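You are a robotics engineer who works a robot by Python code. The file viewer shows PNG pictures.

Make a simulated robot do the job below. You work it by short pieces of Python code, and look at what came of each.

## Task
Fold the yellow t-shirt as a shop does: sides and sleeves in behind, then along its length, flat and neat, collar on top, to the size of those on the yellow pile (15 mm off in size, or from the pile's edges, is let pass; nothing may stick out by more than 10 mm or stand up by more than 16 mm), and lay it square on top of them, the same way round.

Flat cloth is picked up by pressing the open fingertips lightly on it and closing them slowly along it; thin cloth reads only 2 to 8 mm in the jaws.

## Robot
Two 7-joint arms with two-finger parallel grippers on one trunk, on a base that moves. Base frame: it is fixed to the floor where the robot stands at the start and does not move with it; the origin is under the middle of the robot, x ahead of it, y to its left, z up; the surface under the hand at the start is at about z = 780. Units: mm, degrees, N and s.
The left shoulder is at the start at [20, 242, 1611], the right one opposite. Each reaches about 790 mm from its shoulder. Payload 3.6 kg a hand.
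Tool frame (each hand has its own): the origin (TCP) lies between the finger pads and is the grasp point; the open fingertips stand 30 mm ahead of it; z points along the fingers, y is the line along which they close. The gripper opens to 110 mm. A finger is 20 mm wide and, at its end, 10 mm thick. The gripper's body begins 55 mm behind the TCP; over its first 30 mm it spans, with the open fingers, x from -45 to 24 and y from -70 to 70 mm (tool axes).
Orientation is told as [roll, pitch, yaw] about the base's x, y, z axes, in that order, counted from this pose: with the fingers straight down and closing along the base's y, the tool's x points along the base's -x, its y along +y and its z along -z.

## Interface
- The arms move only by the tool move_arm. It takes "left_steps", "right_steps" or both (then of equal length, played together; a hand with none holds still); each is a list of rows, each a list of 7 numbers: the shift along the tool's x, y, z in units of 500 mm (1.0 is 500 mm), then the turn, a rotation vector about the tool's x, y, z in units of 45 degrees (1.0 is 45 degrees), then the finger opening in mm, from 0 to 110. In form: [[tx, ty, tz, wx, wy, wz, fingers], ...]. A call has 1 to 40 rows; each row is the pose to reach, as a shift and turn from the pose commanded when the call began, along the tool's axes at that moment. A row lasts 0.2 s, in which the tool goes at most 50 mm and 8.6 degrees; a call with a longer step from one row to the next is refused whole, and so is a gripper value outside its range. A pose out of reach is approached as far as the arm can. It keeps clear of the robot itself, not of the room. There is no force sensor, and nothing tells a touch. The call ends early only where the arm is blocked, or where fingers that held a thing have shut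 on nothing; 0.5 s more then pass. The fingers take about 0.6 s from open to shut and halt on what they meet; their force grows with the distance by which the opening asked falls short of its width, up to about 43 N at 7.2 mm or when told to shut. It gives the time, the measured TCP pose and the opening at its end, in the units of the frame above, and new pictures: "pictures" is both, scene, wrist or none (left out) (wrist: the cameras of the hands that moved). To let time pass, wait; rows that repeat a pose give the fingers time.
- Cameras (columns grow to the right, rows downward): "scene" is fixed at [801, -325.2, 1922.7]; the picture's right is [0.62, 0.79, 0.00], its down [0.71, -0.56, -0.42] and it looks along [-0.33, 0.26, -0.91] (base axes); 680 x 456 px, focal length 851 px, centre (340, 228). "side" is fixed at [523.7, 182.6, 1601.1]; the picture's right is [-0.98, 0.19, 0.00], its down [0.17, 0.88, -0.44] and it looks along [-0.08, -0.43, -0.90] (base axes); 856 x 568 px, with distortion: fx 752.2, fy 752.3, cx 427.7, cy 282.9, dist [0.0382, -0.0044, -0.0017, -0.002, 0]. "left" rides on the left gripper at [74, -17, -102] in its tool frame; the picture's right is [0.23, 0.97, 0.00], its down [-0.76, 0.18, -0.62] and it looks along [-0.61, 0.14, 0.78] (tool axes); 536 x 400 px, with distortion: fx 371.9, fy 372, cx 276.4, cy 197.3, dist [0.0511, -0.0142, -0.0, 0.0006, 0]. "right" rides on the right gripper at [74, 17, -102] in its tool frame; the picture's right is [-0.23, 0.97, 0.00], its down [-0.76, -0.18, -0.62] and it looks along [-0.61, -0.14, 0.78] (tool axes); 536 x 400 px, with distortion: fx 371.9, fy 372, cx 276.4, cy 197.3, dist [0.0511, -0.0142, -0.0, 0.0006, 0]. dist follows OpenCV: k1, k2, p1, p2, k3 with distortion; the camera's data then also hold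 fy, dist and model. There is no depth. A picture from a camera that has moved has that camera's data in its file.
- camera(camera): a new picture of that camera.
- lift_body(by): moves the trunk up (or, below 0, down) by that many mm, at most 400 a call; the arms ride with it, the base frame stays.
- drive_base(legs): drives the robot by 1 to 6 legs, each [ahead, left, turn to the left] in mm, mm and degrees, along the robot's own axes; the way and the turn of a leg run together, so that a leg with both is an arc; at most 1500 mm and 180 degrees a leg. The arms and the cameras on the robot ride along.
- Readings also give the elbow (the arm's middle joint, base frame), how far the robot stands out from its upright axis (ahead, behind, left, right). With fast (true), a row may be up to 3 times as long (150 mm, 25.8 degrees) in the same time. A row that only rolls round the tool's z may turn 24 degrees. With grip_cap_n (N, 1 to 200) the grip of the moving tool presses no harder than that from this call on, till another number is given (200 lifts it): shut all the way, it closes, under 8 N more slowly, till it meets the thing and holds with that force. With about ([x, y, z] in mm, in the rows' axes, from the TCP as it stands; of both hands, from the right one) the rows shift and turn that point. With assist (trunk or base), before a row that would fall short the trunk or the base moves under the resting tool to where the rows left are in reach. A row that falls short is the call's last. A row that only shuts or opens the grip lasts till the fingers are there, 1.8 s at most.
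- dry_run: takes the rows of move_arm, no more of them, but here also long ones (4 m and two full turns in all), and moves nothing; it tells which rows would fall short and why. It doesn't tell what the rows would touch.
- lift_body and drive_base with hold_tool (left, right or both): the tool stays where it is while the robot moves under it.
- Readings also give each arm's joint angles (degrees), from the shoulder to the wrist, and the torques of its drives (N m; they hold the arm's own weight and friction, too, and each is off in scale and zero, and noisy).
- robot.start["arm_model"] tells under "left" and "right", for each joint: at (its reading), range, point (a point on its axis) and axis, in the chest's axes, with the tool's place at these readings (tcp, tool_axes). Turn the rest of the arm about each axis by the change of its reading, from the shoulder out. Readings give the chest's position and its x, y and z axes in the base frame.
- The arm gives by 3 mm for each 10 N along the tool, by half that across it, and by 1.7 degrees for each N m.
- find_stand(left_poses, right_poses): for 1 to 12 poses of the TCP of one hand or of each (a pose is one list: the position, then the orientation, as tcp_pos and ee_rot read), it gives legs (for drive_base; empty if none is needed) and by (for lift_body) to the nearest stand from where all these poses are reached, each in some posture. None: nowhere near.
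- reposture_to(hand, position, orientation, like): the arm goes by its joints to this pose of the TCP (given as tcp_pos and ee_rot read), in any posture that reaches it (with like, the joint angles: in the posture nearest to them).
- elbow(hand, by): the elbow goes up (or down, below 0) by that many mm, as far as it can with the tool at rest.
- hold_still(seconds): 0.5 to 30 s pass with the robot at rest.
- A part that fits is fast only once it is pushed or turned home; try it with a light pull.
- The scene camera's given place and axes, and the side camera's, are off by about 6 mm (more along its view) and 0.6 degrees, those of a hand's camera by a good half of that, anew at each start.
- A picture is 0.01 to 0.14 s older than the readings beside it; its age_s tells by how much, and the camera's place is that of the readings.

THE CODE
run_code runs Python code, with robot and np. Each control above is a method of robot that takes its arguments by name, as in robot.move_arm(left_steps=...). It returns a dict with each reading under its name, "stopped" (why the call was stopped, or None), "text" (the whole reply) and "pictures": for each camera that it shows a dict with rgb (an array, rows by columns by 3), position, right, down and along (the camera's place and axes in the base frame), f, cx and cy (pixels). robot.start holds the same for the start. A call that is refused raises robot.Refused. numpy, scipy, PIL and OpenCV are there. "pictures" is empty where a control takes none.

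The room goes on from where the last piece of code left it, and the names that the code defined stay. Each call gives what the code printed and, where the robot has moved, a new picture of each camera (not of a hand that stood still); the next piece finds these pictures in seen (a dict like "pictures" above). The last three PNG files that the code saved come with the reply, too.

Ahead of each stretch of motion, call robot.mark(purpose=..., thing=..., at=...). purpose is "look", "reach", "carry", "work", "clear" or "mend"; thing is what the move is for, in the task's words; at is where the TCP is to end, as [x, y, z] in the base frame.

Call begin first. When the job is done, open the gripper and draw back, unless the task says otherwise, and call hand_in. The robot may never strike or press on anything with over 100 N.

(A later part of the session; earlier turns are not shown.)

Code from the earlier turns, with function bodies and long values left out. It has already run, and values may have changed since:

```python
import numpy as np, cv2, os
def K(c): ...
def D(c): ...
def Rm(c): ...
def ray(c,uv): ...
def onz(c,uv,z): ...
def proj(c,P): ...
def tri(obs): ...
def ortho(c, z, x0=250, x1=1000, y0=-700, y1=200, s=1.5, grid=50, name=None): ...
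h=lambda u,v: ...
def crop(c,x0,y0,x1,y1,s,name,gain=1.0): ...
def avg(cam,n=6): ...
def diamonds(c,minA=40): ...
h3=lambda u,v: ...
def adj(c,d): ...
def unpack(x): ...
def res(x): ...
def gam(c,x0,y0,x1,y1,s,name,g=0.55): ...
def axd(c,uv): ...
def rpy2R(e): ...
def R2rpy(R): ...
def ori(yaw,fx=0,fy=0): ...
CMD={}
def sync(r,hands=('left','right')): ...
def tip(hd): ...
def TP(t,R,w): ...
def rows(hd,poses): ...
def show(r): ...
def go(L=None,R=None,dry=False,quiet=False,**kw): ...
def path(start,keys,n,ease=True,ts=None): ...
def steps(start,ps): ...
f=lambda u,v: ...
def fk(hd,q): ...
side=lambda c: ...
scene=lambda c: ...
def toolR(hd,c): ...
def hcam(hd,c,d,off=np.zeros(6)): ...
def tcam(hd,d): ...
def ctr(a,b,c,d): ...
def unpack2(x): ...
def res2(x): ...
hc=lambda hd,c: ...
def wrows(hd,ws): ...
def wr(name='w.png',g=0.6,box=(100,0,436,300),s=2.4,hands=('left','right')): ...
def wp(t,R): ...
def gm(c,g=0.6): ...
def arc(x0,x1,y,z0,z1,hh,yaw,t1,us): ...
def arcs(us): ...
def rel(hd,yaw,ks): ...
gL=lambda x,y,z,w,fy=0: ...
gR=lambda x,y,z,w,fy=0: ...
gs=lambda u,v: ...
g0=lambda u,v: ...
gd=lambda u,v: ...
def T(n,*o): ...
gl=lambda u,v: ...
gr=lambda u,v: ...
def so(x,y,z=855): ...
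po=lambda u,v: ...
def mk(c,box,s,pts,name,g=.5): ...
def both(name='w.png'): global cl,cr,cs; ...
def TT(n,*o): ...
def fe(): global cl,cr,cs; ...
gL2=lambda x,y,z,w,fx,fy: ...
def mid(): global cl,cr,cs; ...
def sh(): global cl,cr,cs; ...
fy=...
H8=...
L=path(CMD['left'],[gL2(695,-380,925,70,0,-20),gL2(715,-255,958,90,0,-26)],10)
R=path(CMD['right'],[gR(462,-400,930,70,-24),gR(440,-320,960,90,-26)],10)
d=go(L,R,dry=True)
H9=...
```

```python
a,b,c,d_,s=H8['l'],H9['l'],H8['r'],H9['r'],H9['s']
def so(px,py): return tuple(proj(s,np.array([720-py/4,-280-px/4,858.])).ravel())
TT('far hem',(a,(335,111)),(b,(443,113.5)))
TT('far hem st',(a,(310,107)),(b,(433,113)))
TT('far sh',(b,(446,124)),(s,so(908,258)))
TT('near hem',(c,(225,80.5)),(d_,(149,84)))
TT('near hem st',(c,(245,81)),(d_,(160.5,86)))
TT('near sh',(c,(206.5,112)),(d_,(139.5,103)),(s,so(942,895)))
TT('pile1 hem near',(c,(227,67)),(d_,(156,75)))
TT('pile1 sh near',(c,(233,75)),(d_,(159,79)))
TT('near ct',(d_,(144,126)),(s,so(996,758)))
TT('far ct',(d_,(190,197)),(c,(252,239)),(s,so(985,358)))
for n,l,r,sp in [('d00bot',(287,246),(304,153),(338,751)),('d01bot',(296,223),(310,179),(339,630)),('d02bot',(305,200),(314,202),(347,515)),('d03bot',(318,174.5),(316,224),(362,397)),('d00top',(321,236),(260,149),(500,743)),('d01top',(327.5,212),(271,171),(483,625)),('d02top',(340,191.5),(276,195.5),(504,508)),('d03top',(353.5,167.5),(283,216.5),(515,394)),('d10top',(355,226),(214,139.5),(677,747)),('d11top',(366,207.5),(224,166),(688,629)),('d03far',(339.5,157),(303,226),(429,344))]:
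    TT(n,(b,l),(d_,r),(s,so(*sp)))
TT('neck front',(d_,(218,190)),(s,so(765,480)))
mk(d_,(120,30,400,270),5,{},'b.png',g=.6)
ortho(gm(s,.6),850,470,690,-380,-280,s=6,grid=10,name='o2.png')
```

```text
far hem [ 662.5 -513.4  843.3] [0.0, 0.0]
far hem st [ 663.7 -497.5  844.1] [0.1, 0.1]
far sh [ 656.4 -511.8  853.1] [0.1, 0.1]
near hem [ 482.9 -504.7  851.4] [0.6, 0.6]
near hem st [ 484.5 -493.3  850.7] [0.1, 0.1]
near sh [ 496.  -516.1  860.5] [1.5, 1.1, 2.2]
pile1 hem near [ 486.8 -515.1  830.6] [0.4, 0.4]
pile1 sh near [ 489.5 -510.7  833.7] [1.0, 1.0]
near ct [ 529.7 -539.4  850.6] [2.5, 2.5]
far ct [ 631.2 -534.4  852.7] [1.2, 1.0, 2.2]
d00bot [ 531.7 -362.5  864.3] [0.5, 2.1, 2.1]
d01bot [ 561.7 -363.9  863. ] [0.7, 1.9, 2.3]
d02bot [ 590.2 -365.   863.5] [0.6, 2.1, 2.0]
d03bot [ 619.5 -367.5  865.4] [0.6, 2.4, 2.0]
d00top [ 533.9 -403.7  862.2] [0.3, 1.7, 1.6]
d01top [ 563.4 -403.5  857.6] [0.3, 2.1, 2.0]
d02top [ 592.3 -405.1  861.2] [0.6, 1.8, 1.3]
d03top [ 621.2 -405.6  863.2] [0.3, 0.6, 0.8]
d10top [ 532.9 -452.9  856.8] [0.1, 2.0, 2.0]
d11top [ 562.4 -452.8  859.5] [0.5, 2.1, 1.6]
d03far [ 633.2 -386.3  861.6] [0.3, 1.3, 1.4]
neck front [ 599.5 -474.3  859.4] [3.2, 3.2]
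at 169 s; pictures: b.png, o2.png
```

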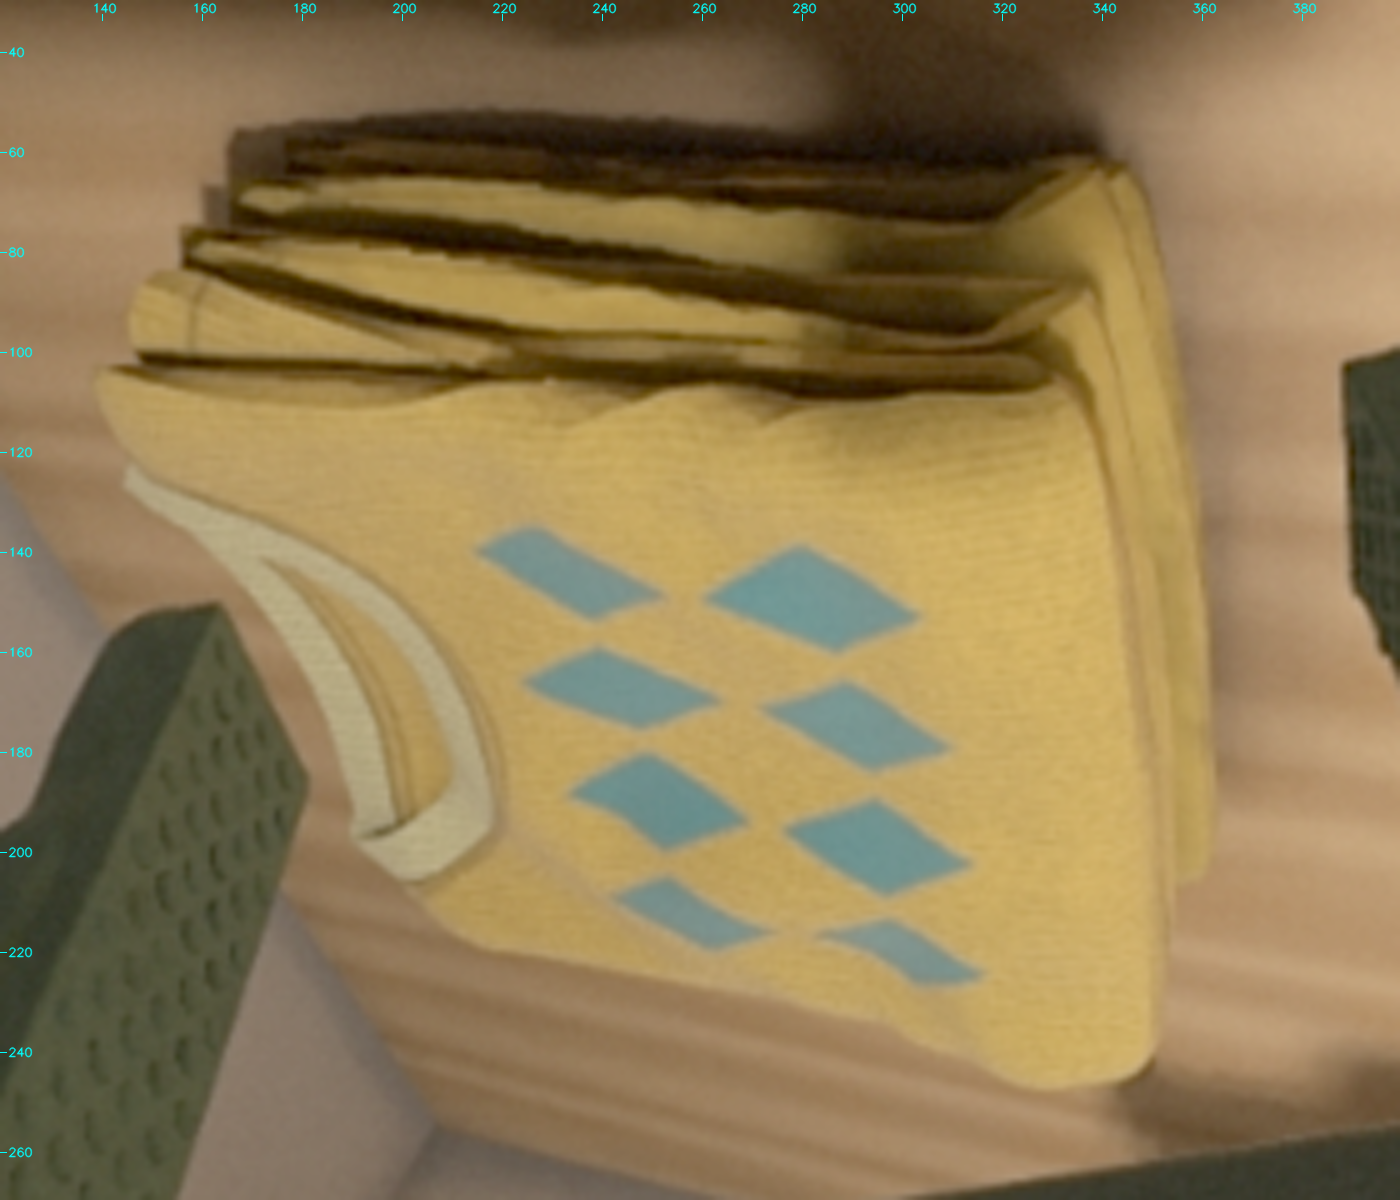

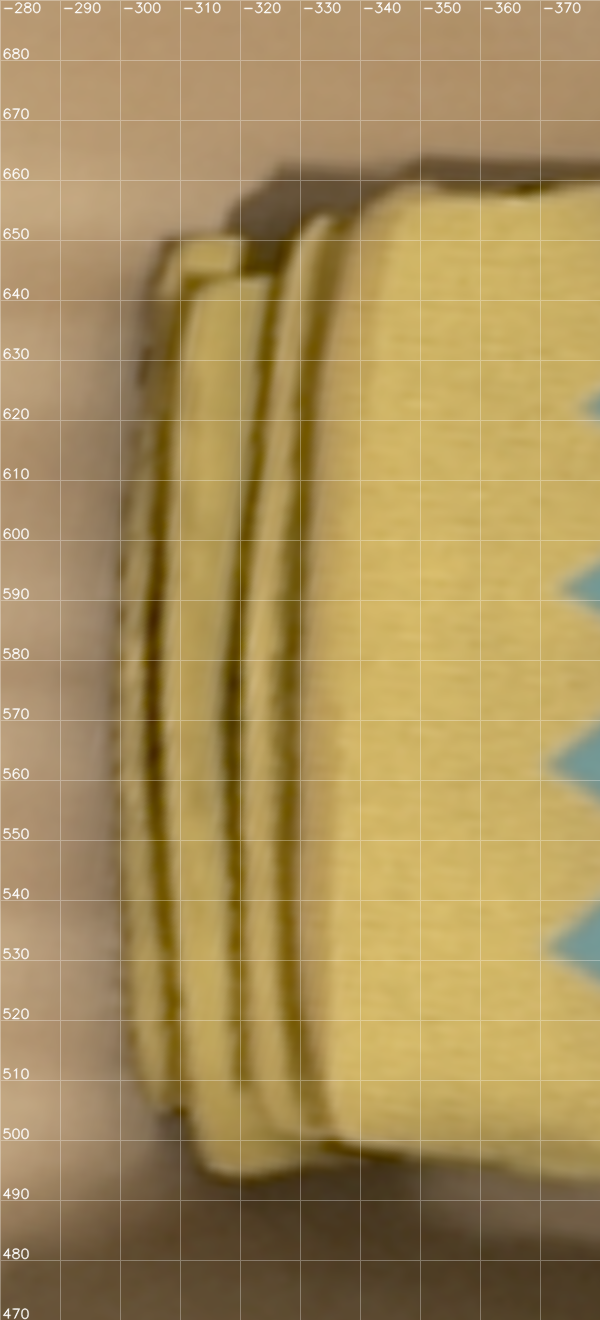

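Request:
hand_in()

```text
Handed in.
```

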